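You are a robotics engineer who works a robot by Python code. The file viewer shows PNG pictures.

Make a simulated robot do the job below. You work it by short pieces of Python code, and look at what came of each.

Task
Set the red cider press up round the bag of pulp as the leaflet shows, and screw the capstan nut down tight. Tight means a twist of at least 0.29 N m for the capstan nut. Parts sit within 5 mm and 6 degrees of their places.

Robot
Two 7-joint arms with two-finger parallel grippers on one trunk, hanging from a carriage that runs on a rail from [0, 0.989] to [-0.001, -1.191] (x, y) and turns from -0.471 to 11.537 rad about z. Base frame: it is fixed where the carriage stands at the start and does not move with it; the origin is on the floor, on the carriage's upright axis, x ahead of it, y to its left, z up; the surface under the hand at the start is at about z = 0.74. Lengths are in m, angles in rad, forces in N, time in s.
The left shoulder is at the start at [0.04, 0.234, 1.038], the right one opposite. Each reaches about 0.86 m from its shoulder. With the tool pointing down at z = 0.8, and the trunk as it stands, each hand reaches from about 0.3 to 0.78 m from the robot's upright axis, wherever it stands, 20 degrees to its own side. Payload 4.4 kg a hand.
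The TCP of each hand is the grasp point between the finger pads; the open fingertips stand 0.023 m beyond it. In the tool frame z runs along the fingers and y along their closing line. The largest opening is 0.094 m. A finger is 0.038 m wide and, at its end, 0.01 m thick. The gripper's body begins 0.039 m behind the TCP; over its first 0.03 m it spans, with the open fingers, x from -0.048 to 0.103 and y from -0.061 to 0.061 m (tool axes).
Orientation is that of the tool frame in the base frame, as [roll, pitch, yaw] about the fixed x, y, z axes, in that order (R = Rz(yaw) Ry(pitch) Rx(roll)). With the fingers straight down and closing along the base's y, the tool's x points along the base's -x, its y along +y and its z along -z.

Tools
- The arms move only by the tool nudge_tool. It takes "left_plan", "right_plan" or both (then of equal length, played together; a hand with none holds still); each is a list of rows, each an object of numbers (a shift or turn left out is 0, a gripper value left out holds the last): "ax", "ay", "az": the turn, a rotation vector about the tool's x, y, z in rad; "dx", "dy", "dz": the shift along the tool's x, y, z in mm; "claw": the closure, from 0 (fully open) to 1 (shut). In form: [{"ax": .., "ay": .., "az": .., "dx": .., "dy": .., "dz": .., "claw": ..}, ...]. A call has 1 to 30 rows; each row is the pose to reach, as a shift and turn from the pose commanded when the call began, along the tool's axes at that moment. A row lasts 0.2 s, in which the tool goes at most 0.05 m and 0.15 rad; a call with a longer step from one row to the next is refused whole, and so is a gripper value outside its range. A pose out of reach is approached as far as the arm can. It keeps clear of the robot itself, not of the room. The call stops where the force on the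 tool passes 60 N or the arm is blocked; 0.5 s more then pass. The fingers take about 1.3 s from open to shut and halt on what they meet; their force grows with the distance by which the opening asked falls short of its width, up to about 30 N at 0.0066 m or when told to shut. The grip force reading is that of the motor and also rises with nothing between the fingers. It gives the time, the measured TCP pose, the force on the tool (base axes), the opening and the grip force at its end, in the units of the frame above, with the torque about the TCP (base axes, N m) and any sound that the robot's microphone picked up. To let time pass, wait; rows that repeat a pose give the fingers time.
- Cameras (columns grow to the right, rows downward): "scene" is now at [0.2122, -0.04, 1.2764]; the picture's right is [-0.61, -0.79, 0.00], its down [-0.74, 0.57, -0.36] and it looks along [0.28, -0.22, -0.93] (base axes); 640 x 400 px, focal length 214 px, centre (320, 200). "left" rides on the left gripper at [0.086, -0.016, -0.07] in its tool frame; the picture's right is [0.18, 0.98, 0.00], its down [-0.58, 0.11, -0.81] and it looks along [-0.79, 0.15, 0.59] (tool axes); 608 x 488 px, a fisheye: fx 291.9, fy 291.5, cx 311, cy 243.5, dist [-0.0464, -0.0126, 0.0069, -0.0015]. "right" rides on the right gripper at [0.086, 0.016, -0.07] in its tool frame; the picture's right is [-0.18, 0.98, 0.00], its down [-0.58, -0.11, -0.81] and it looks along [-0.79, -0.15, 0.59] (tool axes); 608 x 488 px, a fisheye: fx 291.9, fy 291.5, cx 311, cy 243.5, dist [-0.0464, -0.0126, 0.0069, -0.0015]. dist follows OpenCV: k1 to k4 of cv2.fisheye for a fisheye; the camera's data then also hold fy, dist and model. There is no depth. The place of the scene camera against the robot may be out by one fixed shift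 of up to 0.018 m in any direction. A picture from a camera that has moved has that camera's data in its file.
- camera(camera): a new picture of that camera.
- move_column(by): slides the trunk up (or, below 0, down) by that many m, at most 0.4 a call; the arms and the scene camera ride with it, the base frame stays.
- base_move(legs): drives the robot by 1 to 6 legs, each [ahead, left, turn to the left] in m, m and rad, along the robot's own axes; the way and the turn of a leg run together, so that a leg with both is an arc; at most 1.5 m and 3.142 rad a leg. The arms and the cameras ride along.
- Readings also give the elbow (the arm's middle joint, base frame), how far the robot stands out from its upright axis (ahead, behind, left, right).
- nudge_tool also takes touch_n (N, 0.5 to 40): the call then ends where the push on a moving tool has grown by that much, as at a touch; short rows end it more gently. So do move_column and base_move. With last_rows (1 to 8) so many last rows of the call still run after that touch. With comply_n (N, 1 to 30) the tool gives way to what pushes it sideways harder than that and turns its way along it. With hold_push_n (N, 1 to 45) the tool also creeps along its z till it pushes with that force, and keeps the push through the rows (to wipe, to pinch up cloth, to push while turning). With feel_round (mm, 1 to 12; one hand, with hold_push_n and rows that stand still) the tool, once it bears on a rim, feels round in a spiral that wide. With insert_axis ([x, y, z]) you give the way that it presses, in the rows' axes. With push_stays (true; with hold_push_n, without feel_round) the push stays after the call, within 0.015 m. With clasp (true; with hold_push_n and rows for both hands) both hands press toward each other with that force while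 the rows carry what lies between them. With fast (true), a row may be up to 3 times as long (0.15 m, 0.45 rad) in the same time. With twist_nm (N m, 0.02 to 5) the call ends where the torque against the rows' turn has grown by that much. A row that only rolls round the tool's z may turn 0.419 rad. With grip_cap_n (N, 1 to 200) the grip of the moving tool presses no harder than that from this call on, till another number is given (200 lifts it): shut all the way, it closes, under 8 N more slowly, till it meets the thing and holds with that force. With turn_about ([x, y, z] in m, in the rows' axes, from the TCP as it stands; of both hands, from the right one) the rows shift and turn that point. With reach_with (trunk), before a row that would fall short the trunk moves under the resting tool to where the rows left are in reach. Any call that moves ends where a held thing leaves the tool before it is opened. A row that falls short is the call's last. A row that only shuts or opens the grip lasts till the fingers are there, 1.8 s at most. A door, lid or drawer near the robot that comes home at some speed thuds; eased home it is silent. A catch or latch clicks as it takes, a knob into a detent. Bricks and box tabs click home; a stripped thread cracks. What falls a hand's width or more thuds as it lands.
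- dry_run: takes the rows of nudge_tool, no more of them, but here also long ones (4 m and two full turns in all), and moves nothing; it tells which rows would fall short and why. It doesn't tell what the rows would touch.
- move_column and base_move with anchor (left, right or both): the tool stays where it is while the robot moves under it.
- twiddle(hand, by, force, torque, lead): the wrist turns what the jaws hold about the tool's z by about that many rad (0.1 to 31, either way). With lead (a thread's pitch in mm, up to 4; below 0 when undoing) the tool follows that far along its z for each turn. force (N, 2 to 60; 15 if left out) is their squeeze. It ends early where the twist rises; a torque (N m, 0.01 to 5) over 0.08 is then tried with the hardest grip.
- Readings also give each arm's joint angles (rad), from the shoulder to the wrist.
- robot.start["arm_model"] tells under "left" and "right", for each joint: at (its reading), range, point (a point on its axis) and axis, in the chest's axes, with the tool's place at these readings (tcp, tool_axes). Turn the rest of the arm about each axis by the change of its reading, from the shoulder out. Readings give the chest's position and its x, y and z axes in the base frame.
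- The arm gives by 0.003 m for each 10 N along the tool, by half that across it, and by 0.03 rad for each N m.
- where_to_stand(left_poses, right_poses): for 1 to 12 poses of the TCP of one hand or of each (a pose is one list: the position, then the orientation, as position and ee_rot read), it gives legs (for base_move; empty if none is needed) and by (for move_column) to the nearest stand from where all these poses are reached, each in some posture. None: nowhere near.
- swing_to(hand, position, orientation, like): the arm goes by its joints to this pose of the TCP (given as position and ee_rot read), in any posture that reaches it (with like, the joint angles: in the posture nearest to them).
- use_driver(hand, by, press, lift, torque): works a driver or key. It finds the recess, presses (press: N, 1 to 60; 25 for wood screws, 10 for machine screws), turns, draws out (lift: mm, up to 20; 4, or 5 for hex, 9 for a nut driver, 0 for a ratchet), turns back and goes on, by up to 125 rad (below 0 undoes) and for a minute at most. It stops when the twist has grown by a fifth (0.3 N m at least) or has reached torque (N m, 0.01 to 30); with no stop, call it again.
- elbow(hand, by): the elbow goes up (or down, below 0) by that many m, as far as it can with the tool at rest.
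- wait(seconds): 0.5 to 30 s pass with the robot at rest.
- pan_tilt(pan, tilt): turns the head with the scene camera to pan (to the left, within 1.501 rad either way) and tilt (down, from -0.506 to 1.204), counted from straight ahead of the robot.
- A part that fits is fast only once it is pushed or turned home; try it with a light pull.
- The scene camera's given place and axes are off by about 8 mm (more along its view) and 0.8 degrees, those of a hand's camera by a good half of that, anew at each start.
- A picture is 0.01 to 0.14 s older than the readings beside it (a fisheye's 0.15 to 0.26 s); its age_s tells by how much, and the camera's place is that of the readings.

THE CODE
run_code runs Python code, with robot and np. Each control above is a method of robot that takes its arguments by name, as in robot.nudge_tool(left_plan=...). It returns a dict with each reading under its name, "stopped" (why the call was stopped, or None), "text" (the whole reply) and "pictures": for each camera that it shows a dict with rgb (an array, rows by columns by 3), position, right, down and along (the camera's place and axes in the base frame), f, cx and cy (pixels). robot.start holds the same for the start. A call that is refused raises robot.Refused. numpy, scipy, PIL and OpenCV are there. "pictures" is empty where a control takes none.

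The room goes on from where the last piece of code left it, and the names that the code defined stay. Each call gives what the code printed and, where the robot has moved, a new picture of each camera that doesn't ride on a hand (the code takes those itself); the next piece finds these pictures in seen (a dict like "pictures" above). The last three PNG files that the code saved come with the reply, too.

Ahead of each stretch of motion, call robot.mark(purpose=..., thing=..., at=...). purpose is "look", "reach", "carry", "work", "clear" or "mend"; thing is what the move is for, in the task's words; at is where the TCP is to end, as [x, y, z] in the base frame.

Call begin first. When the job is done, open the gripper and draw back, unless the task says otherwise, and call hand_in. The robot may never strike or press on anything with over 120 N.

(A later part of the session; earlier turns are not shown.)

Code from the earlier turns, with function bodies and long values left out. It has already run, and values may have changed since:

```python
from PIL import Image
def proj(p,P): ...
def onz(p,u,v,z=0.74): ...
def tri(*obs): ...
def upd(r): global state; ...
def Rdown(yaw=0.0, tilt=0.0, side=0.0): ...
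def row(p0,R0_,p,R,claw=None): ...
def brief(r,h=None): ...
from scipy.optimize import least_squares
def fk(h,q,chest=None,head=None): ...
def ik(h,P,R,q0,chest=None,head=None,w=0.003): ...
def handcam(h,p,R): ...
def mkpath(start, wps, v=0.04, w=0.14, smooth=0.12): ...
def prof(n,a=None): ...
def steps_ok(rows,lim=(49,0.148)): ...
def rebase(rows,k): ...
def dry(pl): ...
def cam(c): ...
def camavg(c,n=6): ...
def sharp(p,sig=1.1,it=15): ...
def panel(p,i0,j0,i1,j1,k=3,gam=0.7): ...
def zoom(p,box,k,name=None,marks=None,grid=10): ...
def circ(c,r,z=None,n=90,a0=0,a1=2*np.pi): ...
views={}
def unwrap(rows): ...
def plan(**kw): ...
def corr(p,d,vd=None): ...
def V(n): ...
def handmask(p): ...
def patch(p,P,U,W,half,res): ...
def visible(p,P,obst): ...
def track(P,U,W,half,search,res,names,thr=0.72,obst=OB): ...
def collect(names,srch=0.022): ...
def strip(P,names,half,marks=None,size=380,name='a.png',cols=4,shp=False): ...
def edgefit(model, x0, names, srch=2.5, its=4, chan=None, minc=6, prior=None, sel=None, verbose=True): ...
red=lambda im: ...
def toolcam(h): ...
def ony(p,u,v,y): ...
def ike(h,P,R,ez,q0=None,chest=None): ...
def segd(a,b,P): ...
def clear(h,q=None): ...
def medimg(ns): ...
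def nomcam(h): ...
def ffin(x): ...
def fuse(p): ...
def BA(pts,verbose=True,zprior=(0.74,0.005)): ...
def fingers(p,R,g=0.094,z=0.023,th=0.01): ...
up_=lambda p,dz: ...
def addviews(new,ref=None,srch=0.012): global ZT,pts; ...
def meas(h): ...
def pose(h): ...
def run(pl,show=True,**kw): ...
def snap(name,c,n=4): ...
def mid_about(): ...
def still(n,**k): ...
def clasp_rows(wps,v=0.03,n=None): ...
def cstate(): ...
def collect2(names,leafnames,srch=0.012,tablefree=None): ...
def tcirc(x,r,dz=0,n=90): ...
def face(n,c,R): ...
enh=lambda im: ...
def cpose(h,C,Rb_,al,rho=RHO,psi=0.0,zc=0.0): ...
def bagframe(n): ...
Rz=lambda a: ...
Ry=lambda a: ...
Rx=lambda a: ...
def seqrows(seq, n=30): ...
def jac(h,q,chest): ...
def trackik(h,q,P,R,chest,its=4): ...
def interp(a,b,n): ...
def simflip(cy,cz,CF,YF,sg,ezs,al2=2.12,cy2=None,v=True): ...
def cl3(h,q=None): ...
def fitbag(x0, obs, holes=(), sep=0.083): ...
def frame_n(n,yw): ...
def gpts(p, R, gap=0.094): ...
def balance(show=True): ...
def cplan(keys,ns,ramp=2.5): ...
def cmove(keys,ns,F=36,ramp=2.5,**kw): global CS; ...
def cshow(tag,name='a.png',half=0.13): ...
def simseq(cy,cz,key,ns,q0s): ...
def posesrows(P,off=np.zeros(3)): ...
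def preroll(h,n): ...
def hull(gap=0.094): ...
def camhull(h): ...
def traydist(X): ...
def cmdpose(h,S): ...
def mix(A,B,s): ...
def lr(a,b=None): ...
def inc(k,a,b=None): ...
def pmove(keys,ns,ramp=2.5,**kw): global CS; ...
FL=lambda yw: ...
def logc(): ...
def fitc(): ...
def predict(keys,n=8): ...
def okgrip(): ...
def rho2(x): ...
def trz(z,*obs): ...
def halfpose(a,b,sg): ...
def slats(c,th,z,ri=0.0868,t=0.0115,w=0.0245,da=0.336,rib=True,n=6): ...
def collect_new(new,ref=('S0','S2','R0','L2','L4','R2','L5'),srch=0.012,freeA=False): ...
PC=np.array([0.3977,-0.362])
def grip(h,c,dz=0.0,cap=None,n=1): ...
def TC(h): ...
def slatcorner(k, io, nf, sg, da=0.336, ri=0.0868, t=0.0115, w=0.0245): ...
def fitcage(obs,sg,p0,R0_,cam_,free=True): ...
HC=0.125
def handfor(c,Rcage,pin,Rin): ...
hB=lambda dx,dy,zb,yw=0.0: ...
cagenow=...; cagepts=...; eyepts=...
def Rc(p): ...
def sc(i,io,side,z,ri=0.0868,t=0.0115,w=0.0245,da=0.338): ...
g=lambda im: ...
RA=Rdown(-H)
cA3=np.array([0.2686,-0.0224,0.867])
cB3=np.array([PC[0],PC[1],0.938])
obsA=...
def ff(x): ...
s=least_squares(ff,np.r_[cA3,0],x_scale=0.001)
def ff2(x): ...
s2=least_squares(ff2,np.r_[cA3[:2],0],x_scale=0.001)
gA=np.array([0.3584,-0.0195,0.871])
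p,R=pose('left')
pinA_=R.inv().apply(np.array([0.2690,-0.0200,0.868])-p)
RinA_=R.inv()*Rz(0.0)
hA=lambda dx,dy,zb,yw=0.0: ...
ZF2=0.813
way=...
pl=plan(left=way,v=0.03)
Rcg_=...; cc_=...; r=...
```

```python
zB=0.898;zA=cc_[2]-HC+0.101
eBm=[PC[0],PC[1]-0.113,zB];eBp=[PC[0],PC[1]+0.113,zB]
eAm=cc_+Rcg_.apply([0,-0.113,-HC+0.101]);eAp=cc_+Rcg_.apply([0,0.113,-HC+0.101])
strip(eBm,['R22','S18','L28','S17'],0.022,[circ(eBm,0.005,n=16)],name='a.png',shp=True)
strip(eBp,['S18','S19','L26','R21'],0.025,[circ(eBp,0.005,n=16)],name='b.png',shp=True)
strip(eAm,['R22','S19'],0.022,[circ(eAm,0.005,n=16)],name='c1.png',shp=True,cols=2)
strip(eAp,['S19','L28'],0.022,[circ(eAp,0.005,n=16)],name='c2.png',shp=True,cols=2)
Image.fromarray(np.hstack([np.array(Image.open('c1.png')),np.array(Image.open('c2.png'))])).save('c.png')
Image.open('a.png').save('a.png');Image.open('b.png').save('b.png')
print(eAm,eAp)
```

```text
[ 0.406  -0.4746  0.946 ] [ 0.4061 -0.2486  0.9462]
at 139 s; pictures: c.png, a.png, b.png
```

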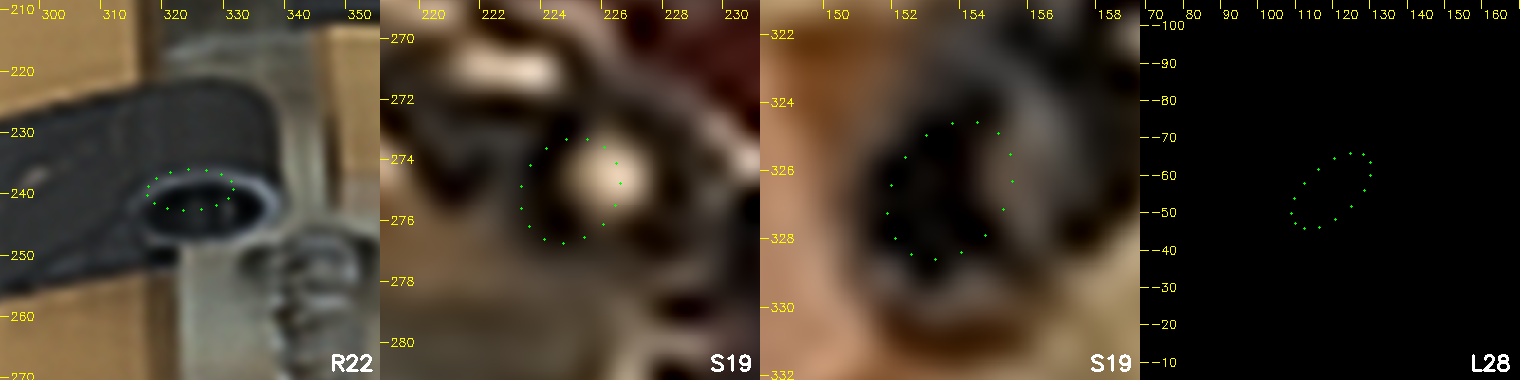

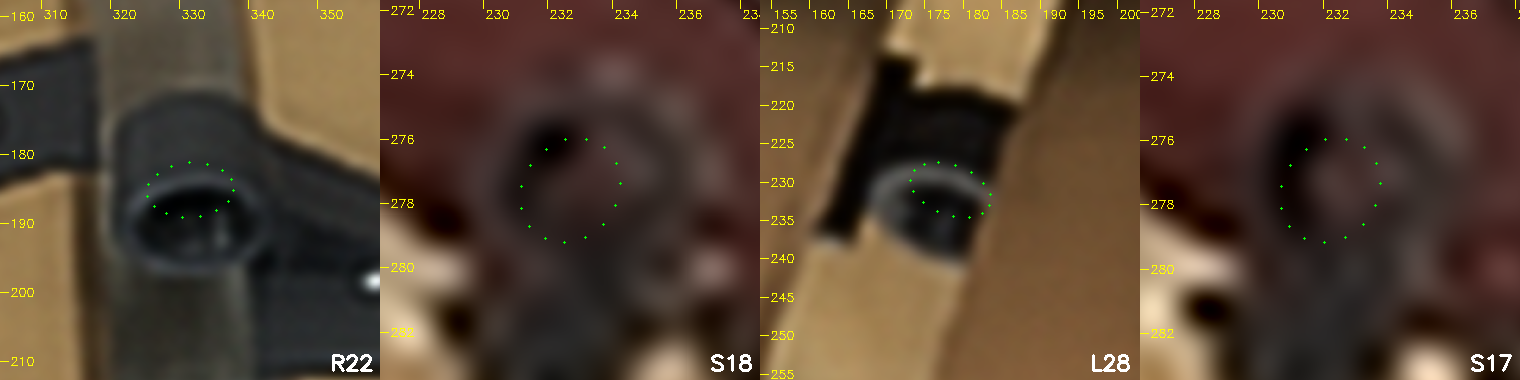

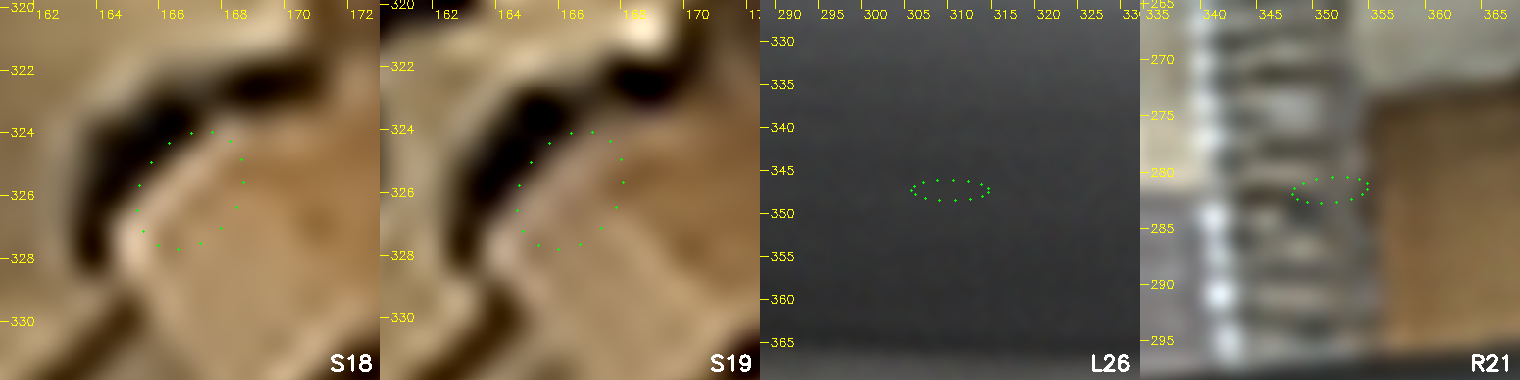

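```python
print('B-',tri((V('R22'),332,190),(V('L28'),176.5,234),(V('S18'),232.3,277.3)))
print('A-',tri((V('R22'),326.8,242.3),(V('S19'),225.0,274.9)),eAm)
print('A+',onz(V('S19'),153.4,326.7,0.948),eAp)
# B pose from top corners in S18 and L28,R22
zoom(V('S18'),(155,310,215,345),16,'a.png',[slats(cB3,np.pi,0.938,da=0.338)],5)
zoom(sharp(V('L28')),(0,100,220,300),4.5,'b.png',[slats(cB3,np.pi,0.938,da=0.338)],20)
```

```text
B- (array([ 0.3977, -0.4748,  0.9022]), [0.0006, 0.0007, 0.0009])
A- (array([ 0.4048, -0.4759,  0.9494]), [0.0004, 0.0004]) [ 0.406  -0.4746  0.946 ]
A+ [ 0.4058 -0.2489  0.948 ] [ 0.4061 -0.2486  0.9462]
at 139 s; pictures: a.png, b.png
```

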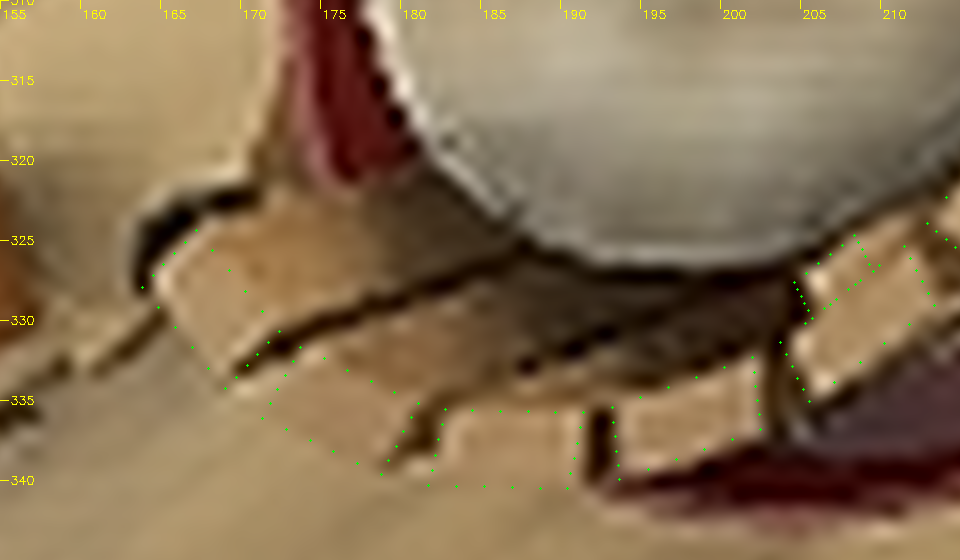

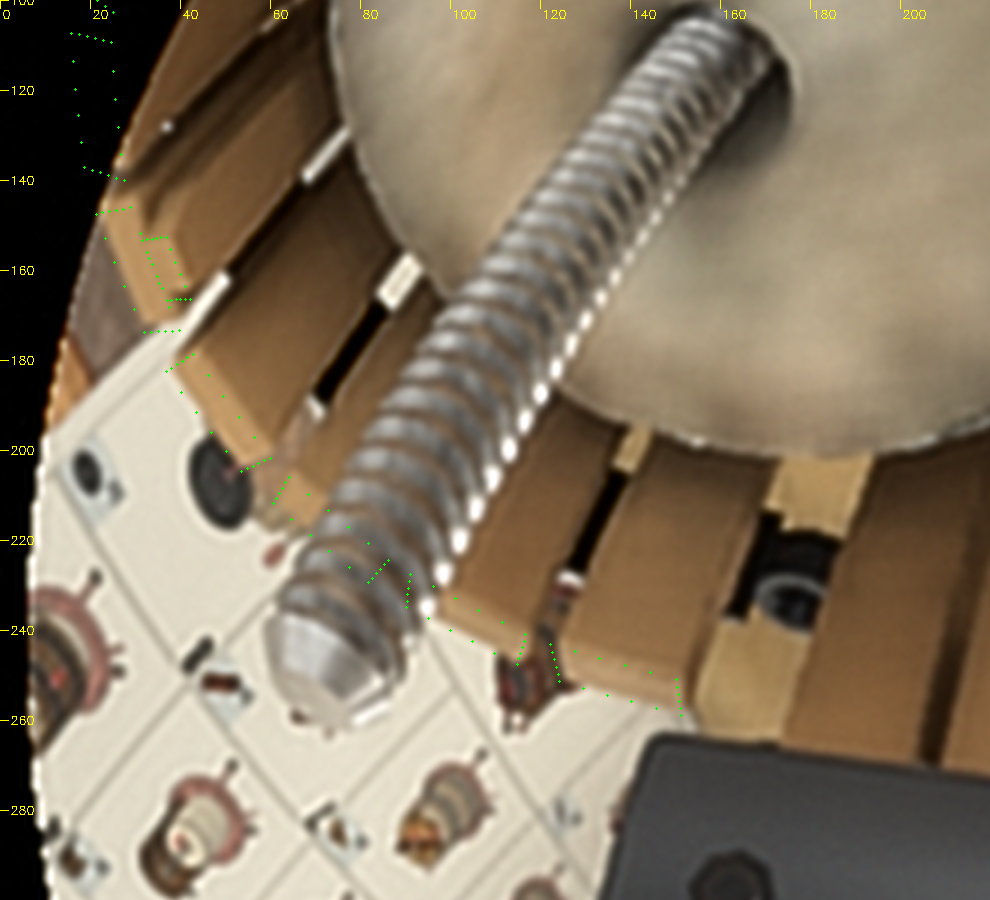

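```python
pl=plan(left=[hA(0.0012,0.0008,0.833,0.003),hA(0.0007,0.0008,0.822,0.003),hA(0.0007,0.0008,ZF2-0.005,0.003)],v=0.01)
r=run(pl,touch_n=7)
cc_,Rcg_=cagenow(pinA_,RinA_);print(cc_-[PC[0],PC[1],ZF2+HC],Rcg_.as_euler('xyz'))
snap('R23','right');snap('S20','scene');snap('L29','left')
mk=[cagepts(cc_,Rcg_,0),cagepts(cc_,Rcg_,-HC)]
zoom(V('R23'),(230,100,430,280),5,'a.png',None,10)
zoom(V('S20'),(150,245,265,350),9,'c.png',mk[:1],10)
zoom(V('L29'),(0,0,420,330),2.5,'b.png',None,20)
```

```text
t 141.1 stopped: stopped in row 5 (left hand): the force on the tool changed by as much as was asked; the commanded pose now lies on the row's line, as far along as the tool got
  left [0.4891, -0.3613, 0.942] [3.139, -0.001, 1.568] F [0.1, -0.4, -5.3] T [0.0, -0.16, 0.0] gap 0.0203 gf 29.9 
     q [1.066, 0.792, -1.724, 1.538, -1.951, 1.066, 2.443] elb [0.2873, -0.1639, 1.2728]
  >> left joints allow a turn about the tool's z of: [5.585, -0.524]
  >> stops so far: 1, the hardest at 63 N
  >> stopped in row 5 (left hand): the force on the tool changed by as much as was asked; the commanded pose now lies on the row's line, as far along as the tool got
[0.0025 0.0006 0.0006] [ 0.0014 -0.0009 -0.0012]
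at 141 s; pictures: scene, a.png, c.png, b.png
```

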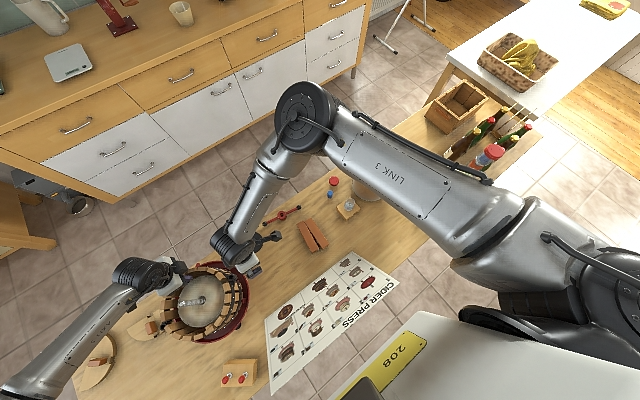

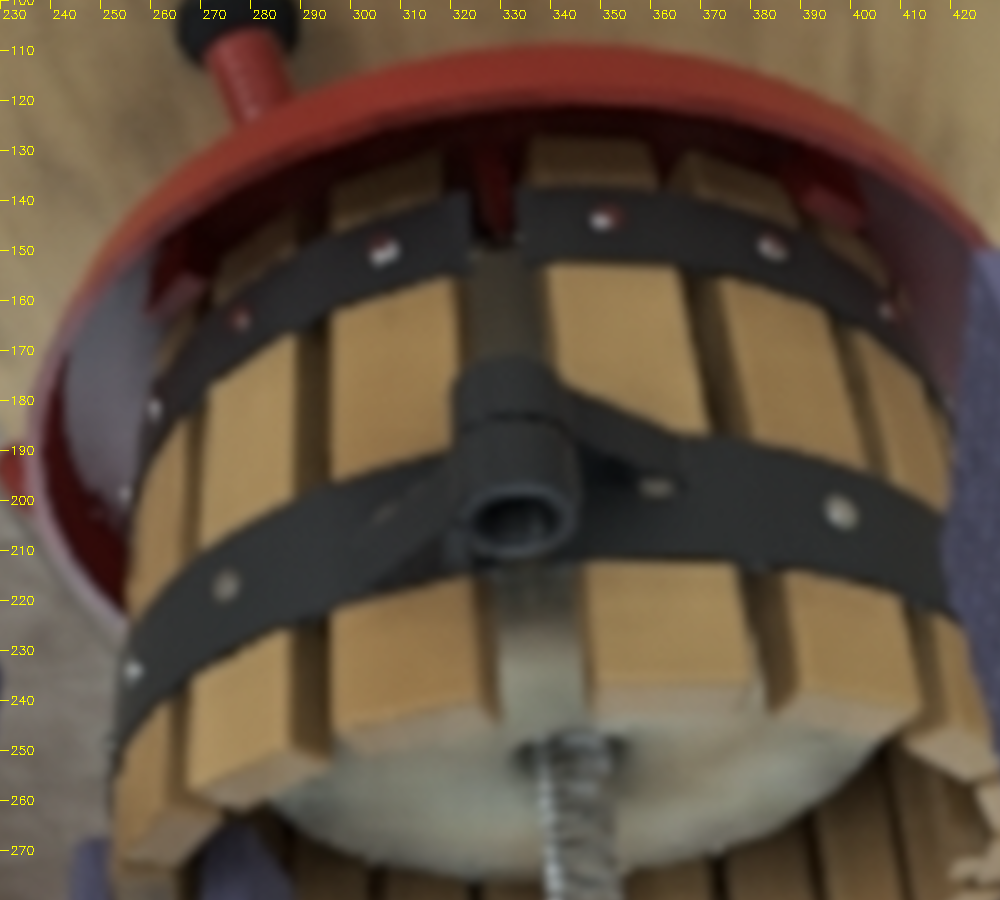

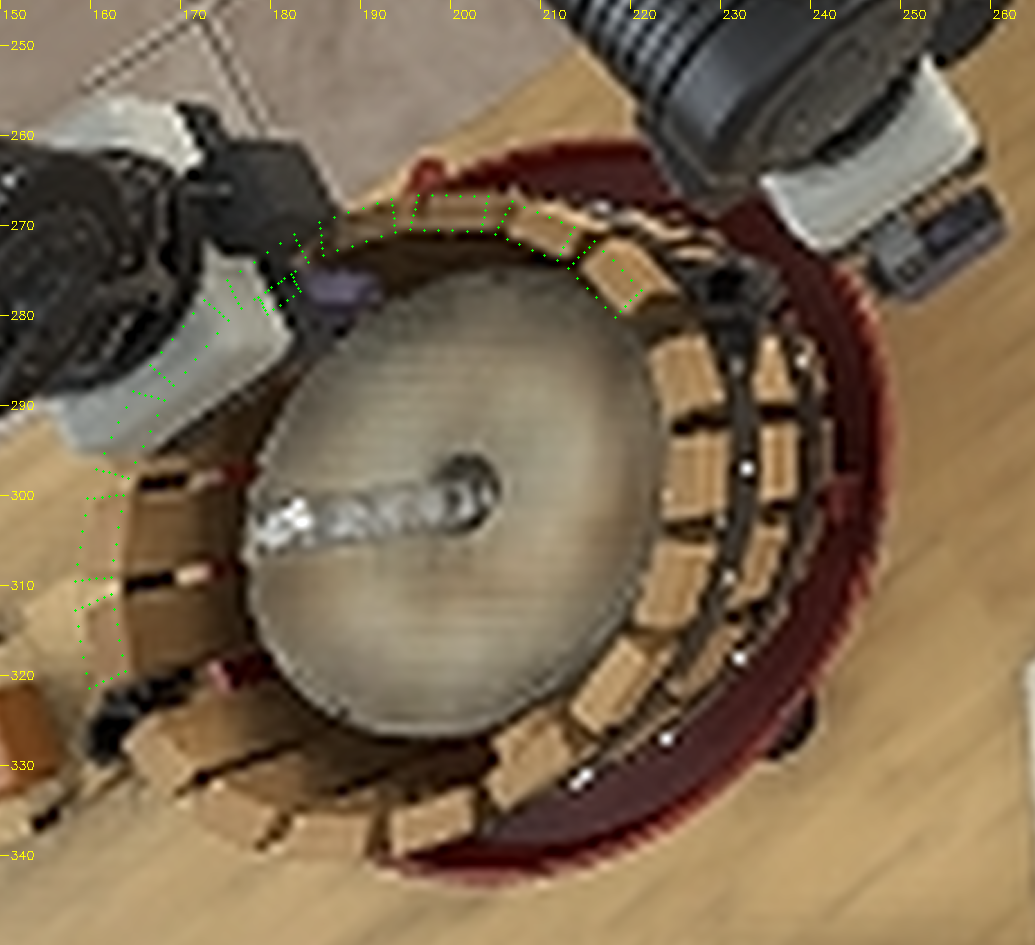

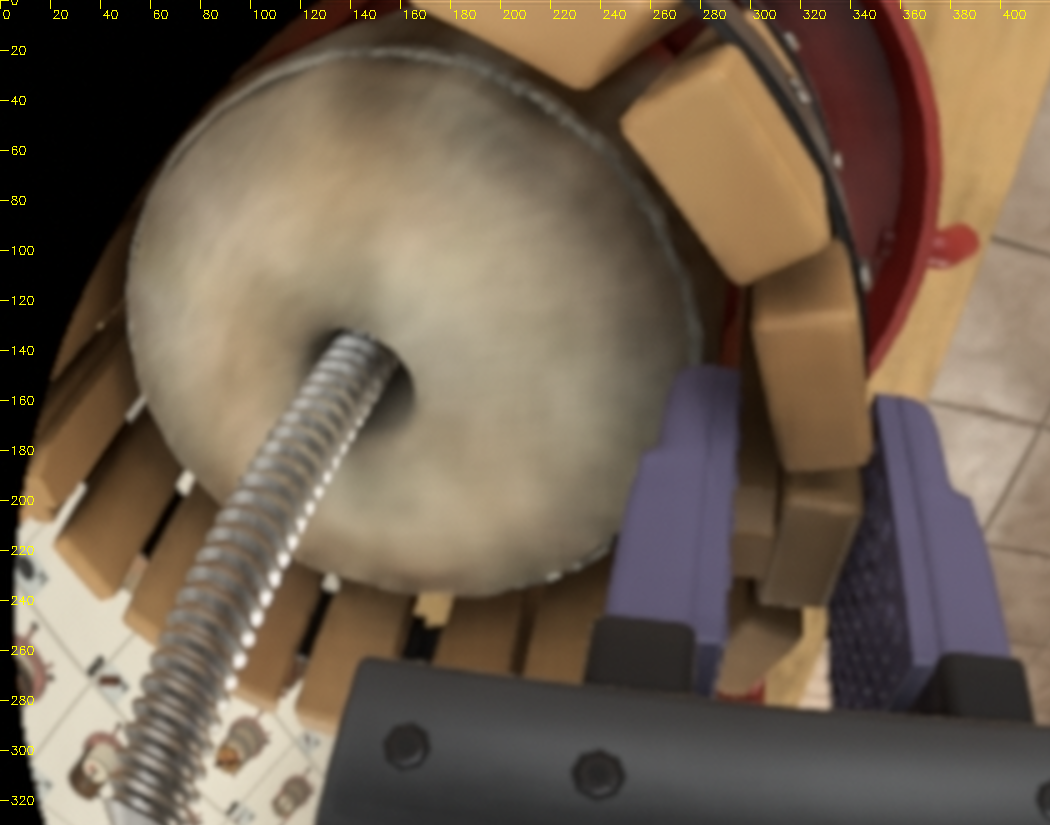

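```python
Pp=np.array([0.14,-0.31,0.82])
ok=[]
for n in views:
    if 'c' in n: continue
    p_=V(n);u,v=proj(p_,Pp);D=Pp-p_['position']
    h,w=p_['rgb'].shape[:2]
    if 20<u<w-20 and 20<v<h-20 and D@p_['along']>0: ok.append((n,round(float(np.linalg.norm(D)),2)))
print(ok)
names=[n for n,d in ok]
strip(Pp,names[:20],0.07,None,size=300,name='a.png',cols=5)
strip(Pp,names[20:40],0.07,None,size=300,name='b.png',cols=5)
if len(names)>40: strip(Pp,names[40:60],0.07,None,size=300,name='c.png',cols=5)
```

```text
[('S0', 0.53), ('R1', 0.51), ('R2', 0.53), ('L2', 0.58), ('S1', 0.69), ('L3', 0.69), ('S2', 0.67), ('R3', 0.53), ('R4', 0.54), ('S3', 0.67), ('R5', 0.51), ('S4', 0.67), ('R6', 0.54), ('S5', 0.67), ('R7', 0.53), ('S6', 0.67), ('R8', 0.53), ('S7', 0.67), ('R9', 0.53), ('S8', 0.67), ('L12', 0.44), ('R10', 0.45), ('S9', 0.67), ('R11', 0.55), ('R12', 0.57), ('R13', 0.57), ('R14', 0.56), ('R15', 0.6), ('S14', 0.97), ('L19', 0.4), ('R17', 0.48), ('L20', 0.38), ('L21', 0.38), ('L22', 0.39), ('L23', 0.27), ('R18', 0.48), ('R19', 0.48), ('L24', 0.25), ('R20', 0.48), ('L25', 0.25), ('R21', 0.48), ('L26', 0.46), ('L27', 0.44), ('R22', 0.48), ('R23', 0.48)]
at 141 s; pictures: a.png, b.png, c.png
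```

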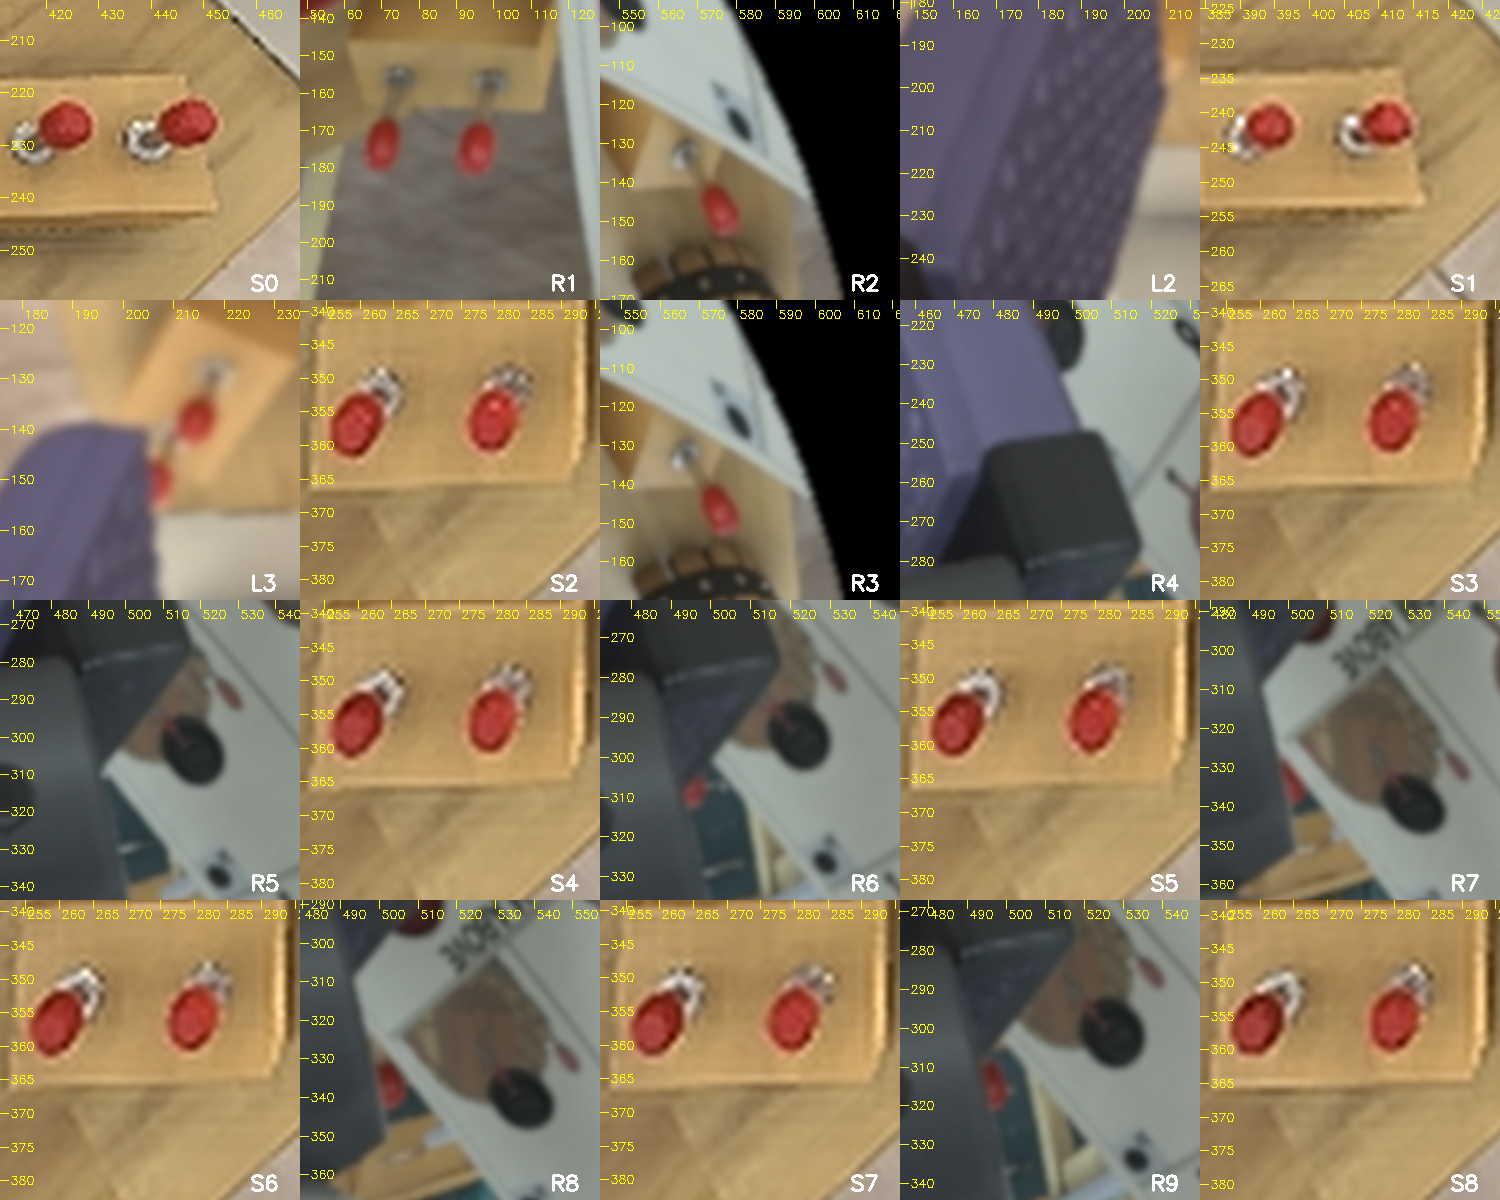

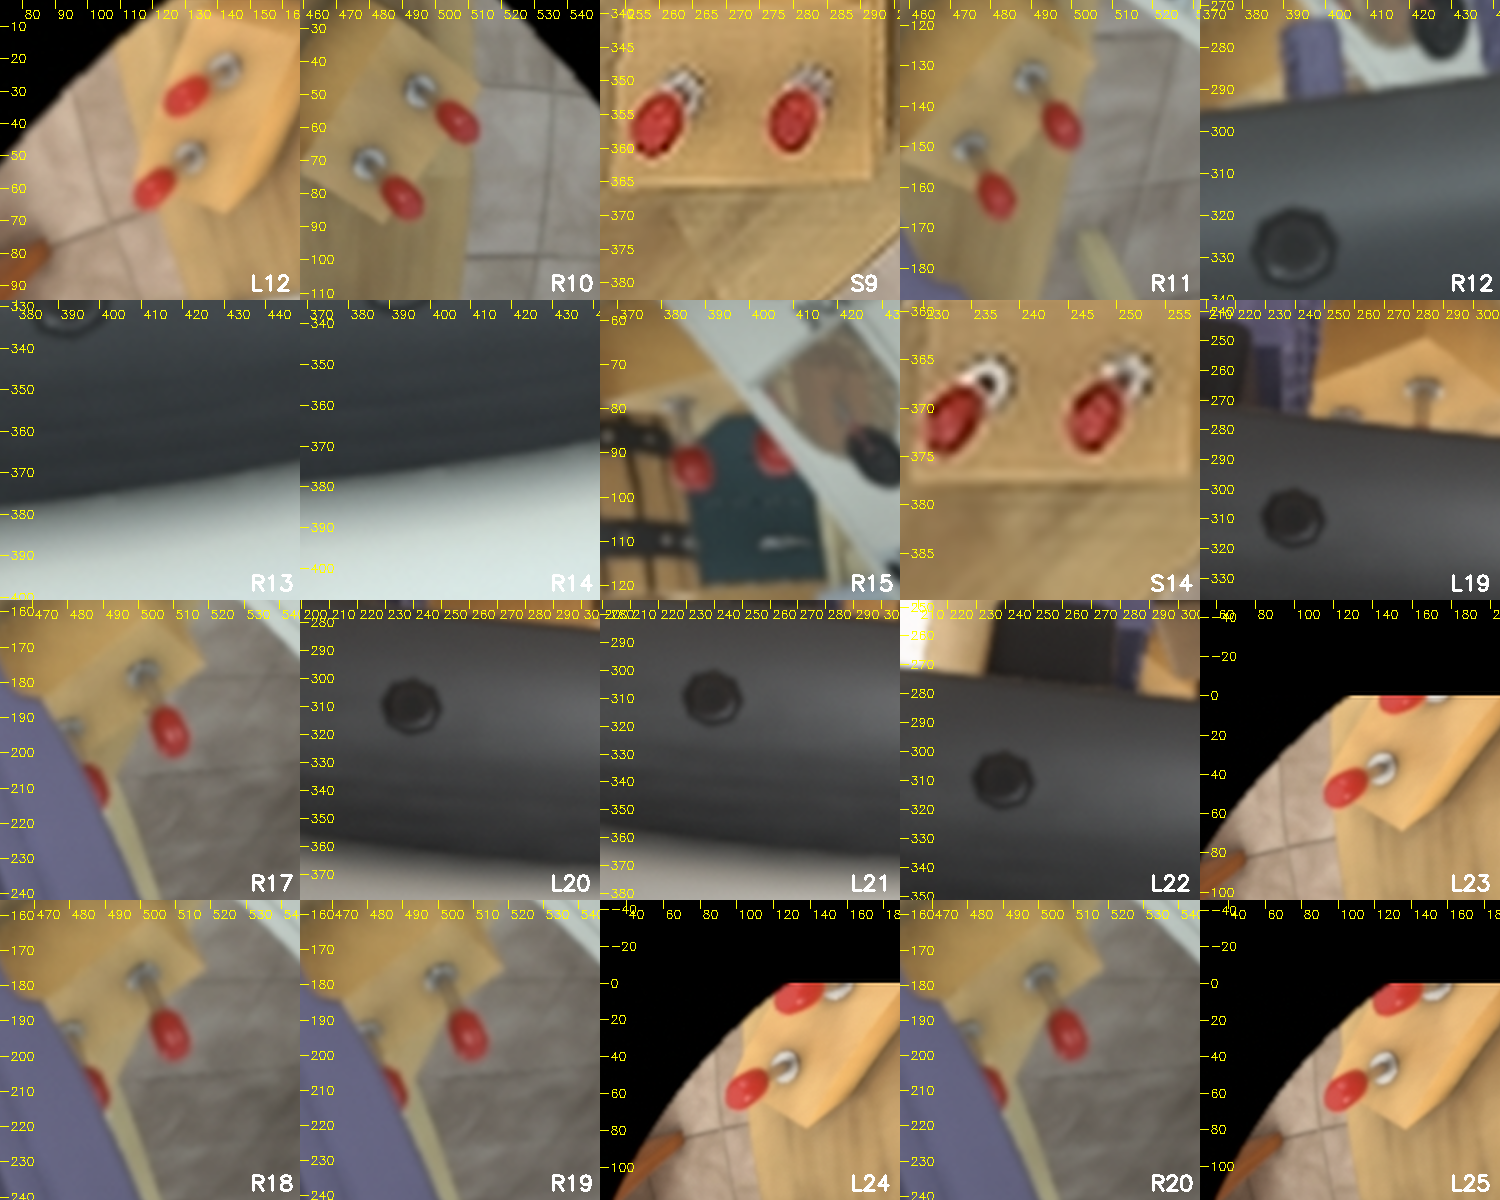

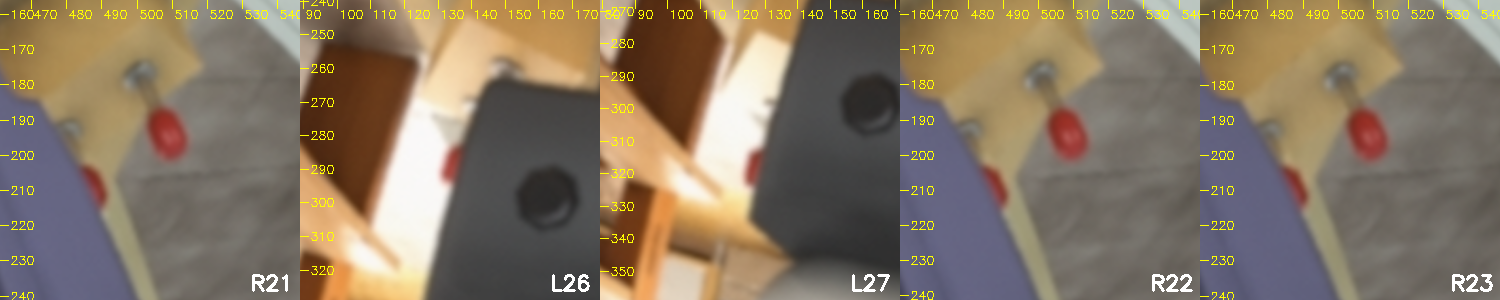

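```python
def redcen(n,P,half=0.02):
    p=V(n);u,v=proj(p,P);h=half*p['f']/np.linalg.norm(np.array(P)-p['position'])*1.2
    im=p['rgb'].astype(float);yy,xx=np.mgrid[:im.shape[0],:im.shape[1]]
    rr=(im[...,0]-im[...,1])/(im[...,0]+im[...,1]+10)
    m=np.clip((rr-0.25)/0.15,0,1)*(np.hypot(xx-u,yy-v)<h)
    return (m*xx).sum()/m.sum(),(m*yy).sum()/m.sum(),m.sum()
K1=tri((V('S0'),423.5,226),(V('S2'),257.5,357),(V('R10'),492,81.5),(V('L12'),125,31.5))
K2=tri((V('S0'),446,225.5),(V('S2'),278,356),(V('R10'),505,58),(V('L12'),115.5,60))
print(K1,K2)
K=[]
for K0,ns in((K1[0],['S0','S1','S2','S9','R1','R10','R11','L12','S18','S20']),(K2[0],['S0','S1','S2','S9','R1','R10','R11','L12','L23','L24','R23','S18','S20'])):
    ob=[(V(n),*redcen(n,K0)[:2]) for n in ns];t=tri(*ob);print(t);K.append(t[0])
C1=tri((V('S0'),417,230),(V('S2'),261.3,352.5),(V('R10'),482,71),(V('L12'),137,23.5),(V('R1'),73,156))
C2=tri((V('S0'),438.7,229.5),(V('S2'),280.7,351.7),(V('R10'),496,48.5),(V('L12'),126,50.5),(V('R1'),97,157),(V('L24'),124,45))
print(C1,C2)
mk=[np.vstack([circ(K[1],0.0095,K[1][2]+dz,n=24) for dz in(-0.008,0.008)]),np.array([K[1]+[0,0,0.015],K[1]-[0,0,0.015],C2[0]])]
strip(K[1]-[0,0,0.015],['L23','L24','R23','R1','R10','L12','S0','S20'],0.035,mk,name='a.png',shp=True)
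```

```text
(array([ 0.1681, -0.2862,  0.8291]), [0.0013, 0.0029, 0.0031, 0.0041]) (array([ 0.1401, -0.326 ,  0.827 ]), [0.001, 0.0018, 0.0038, 0.0059])
(array([ 0.1682, -0.2882,  0.8233]), [0.0002, 0.0005, 0.0005, 0.0005, 0.0005, 0.0012, 0.0002, 0.0006, 0.0004, 0.0001])
(array([ 0.1389, -0.3285,  0.8233]), [0.0004, 0.0004, 0.0005, 0.0004, 0.0007, 0.0011, 0.0005, 0.0007, 0.0005, 0.0002, 0.0011, 0.0005, 0.0007])
(array([ 0.1678, -0.2862,  0.7936]), [0.0004, 0.0032, 0.0023, 0.0052, 0.0037]) (array([ 0.1389, -0.3265,  0.7936]), [0.0004, 0.0027, 0.0018, 0.0068, 0.0039, 0.0008])
at 141 s; pictures: a.png
```

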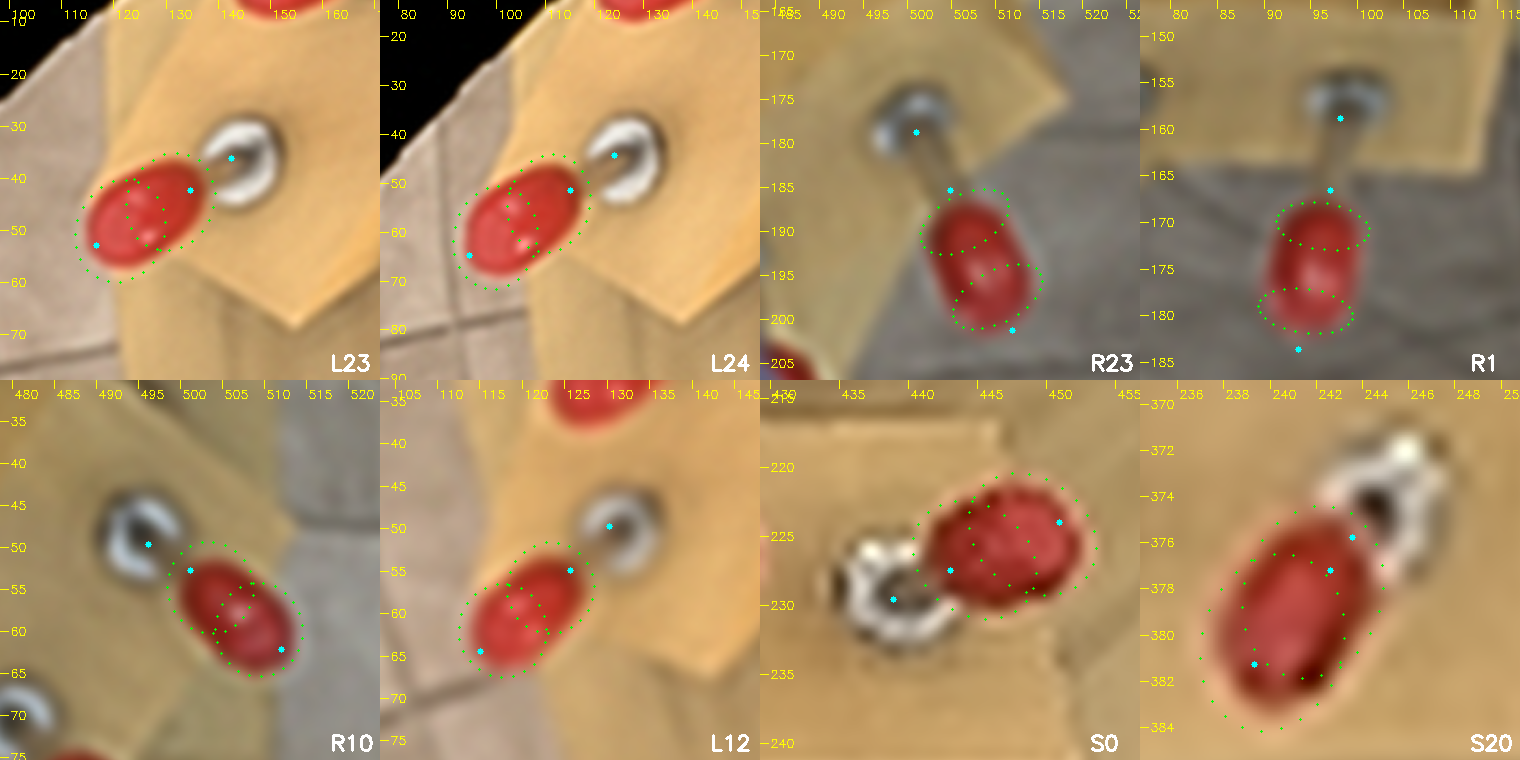

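```python
K1,K2=K
p,R=pose('left')
gP=K1+[0,0.009,0.014]
way=[(p+[0,0,0.045],RA),(np.array([0.455,-0.315,1.012]),RA),(np.array([0.27,-0.28,0.99]),RA),(gP+[0.008,0,0.085],RA),(gP+[0,0,0.048],RA)]
pl=plan(left=way,v=0.035)
dry(plan(left=way+[(gP,RA),(gP+[0,0,0.08],RA),(np.array([0.3,-0.22,1.01]),RA),(np.array([0.3977,-0.24,1.01]),RA),(np.array([0.3977,-0.24,0.943]),RA)],v=0.045))
if dry(pl):
    robot.mark(purpose='clear',thing='cage half with high eyes',at=list(p+[0,0,0.045]))
    grip('left',0.55)
    pl=plan(left=way,v=0.035)
    robot.mark(purpose='reach',thing='first pin',at=list(gP))
    r=run(pl)
    snap('L30','left');snap('R24','right');snap('S21','scene')
    mk=[np.vstack([circ(k_,0.0088,k_[2]+dz,n=24) for dz in(-0.009,0.009) for k_ in K])]
    zoom(sharp(V('L30')),(150,40,470,300),3.3,'a.png',mk,20)
    zoom(V('R24'),(230,100,430,280),5,'b.png',None,10)
    zoom(V('S21'),(150,245,265,350),9,'c.png',[slats(cB3,0,0.938,da=0.338)],10)
```

```text
27 rows: every row is in reach
14 rows: every row is in reach
t 141.8 stopped: None
  left [0.4892, -0.3613, 0.9421] [3.139, -0.001, 1.568] F [-0.7, -0.1, -0.7] T [0.0, 0.02, -0.01] gap 0.0419 gf 0.2 
     q [1.066, 0.792, -1.723, 1.538, -1.953, 1.066, 2.443] elb [0.2873, -0.1639, 1.2728]
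  >> left joints allow a turn about the tool's z of: [5.585, -0.524]
  >> stops so far: 1, the hardest at 63 N
t 145.1 stopped: None
  left [0.1672, -0.2806, 0.8862] [3.141, -0.001, 1.579] F [-0.2, 0.3, -0.2] T [0.03, -0.01, 0.01] gap 0.0419 gf 0.2 
     q [0.49, 1.258, -1.751, 2.087, -2.716, 0.855, 2.918] elb [0.1068, -0.0611, 1.285]
  >> left joints allow a turn about the tool's z of: [6.283, -0.175]
  >> stops so far: 1, the hardest at 63 N
at 145 s; pictures: scene, a.png, b.png, c.png
```

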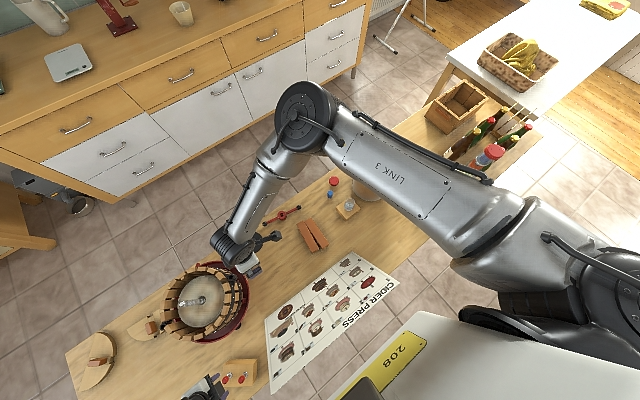

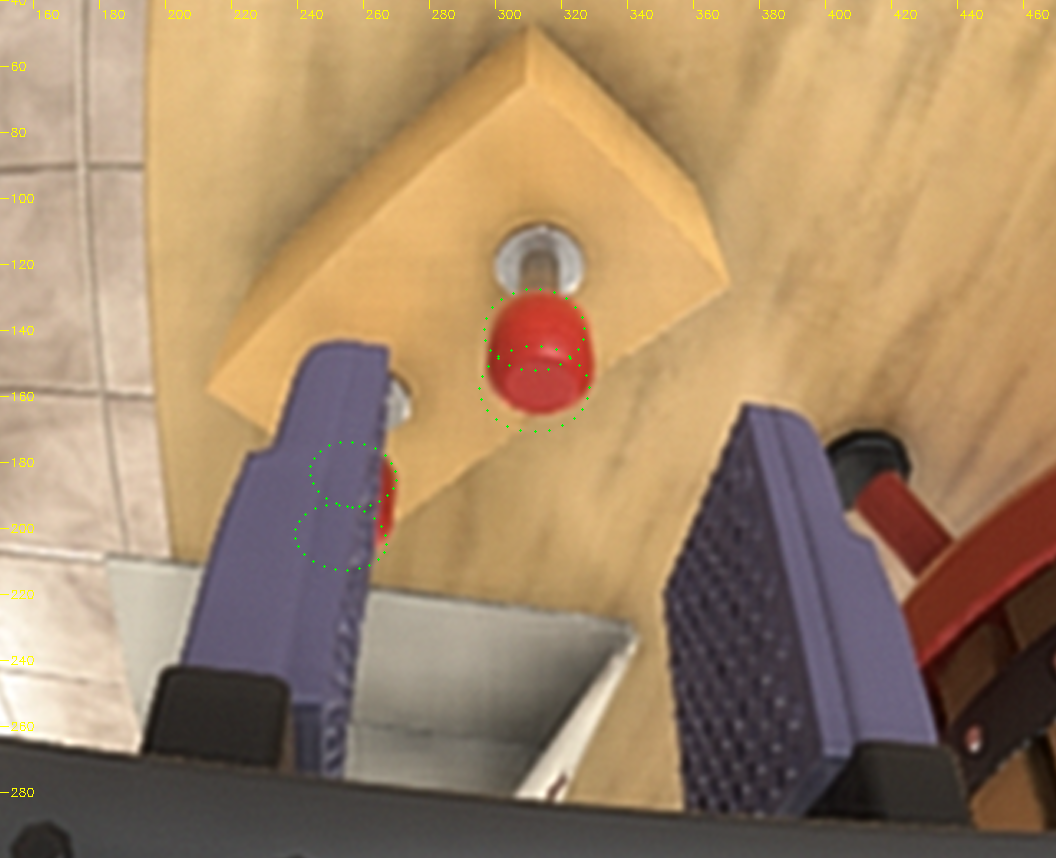

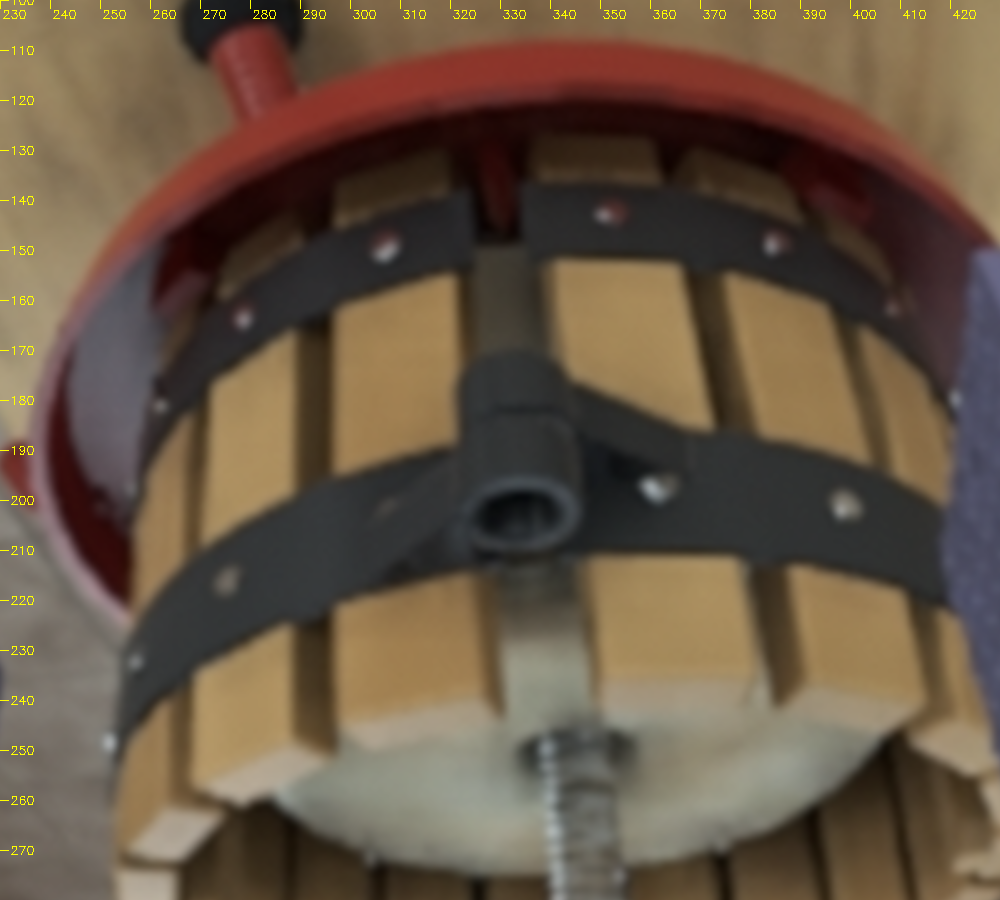

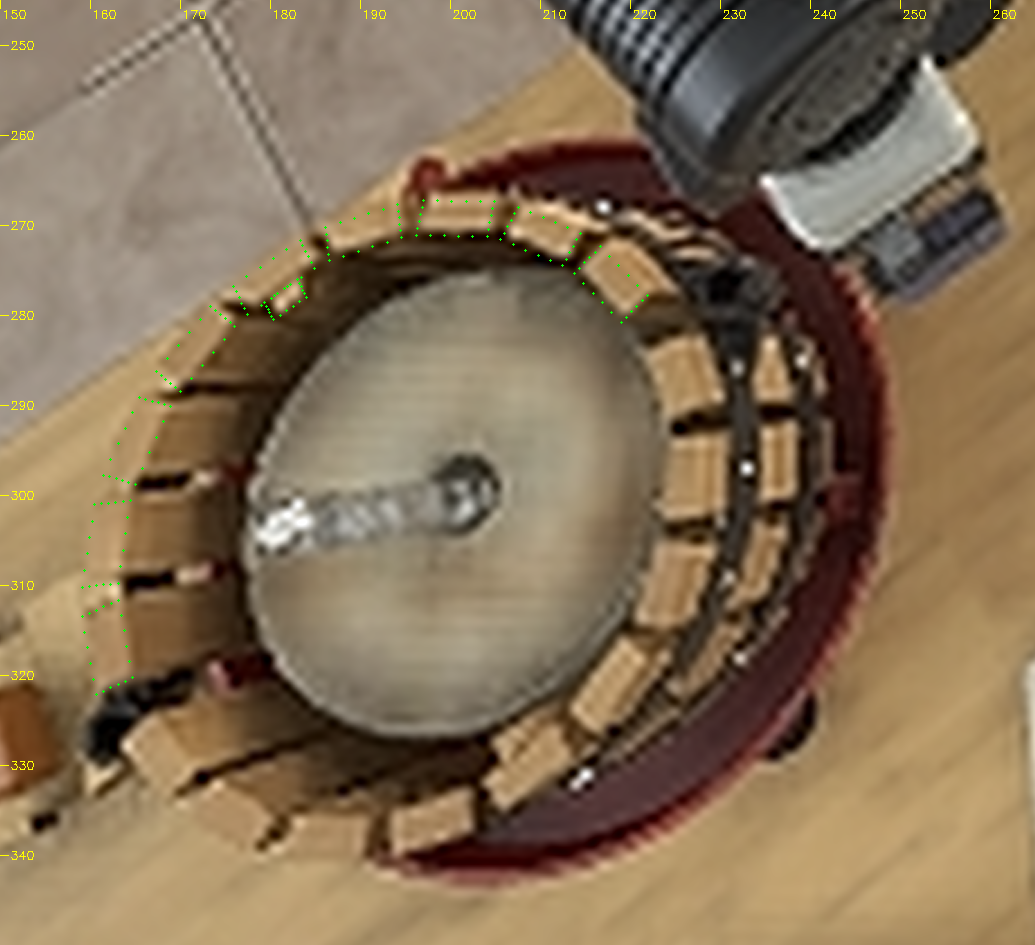

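```python
gP=K1+[0.0003,0.0095,0.0155]
r=run(plan(left=[(gP,RA)],v=0.02),touch_n=6)
if not r['stopped']:
    r=grip('left',1.0)
    pP0=pose('left')
    snap('L31','left')
    robot.mark(purpose='carry',thing='first pin',at=[0.3977,-0.2395,0.943])
    r=run(plan(left=[(gP+[0,0,0.06],RA),(gP+[0.01,0.004,0.10],RA)],v=0.02))
    snap('L32','left');snap('R25','right');snap('S22','scene')
    Image.fromarray(np.hstack([zoom(sharp(V(n)),(240,80,400,300),4,None,None,20) for n in('L31','L32')])).save('a.png')
    p,R=pose('left')
    strip(p+[0,-0.009,-0.04],['R25','S22'],0.07,None,size=600,name='b.png',cols=2,shp=True)
```

```text
t 147.4 stopped: None
  left [0.1654, -0.2777, 0.8408] [3.141, -0.001, 1.579] F [-0.3, -0.7, 0.3] T [0.02, -0.01, 0.01] gap 0.0419 gf 0.2 
     q [0.291, 1.176, -1.562, 1.932, -2.723, 0.805, 2.847] elb [0.0899, -0.0774, 1.2486]
  >> left joints allow a turn about the tool's z of: [6.283, -1.571]
  >> stops so far: 1, the hardest at 63 N
t 148.3 stopped: None
  left [0.1665, -0.2782, 0.8398] [3.139, -0.002, 1.569] F [0.2, 0.9, -0.7] T [0.01, -0.02, -0.03] gap 0.0166 gf 30.0 
     q [0.291, 1.175, -1.562, 1.934, -2.724, 0.806, 2.84] elb [0.0936, -0.0767, 1.2492]
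  >> left joints allow a turn about the tool's z of: [6.283, -1.571]
  >> stops so far: 1, the hardest at 63 N
t 150.1 stopped: None
  left [0.1775, -0.2747, 0.9398] [3.139, -0.002, 1.569] F [-0.1, 0.1, 0.0] T [-0.01, 0.01, -0.05] gap 0.0166 gf 30.2 
     q [0.272, 1.372, -1.407, 2.229, -2.601, 0.946, 2.766] elb [0.0737, -0.05, 1.3142]
  >> left joints allow a turn about the tool's z of: [6.109, -0.175]
  >> stops so far: 1, the hardest at 63 N
at 150 s; pictures: scene, a.png, b.png
```

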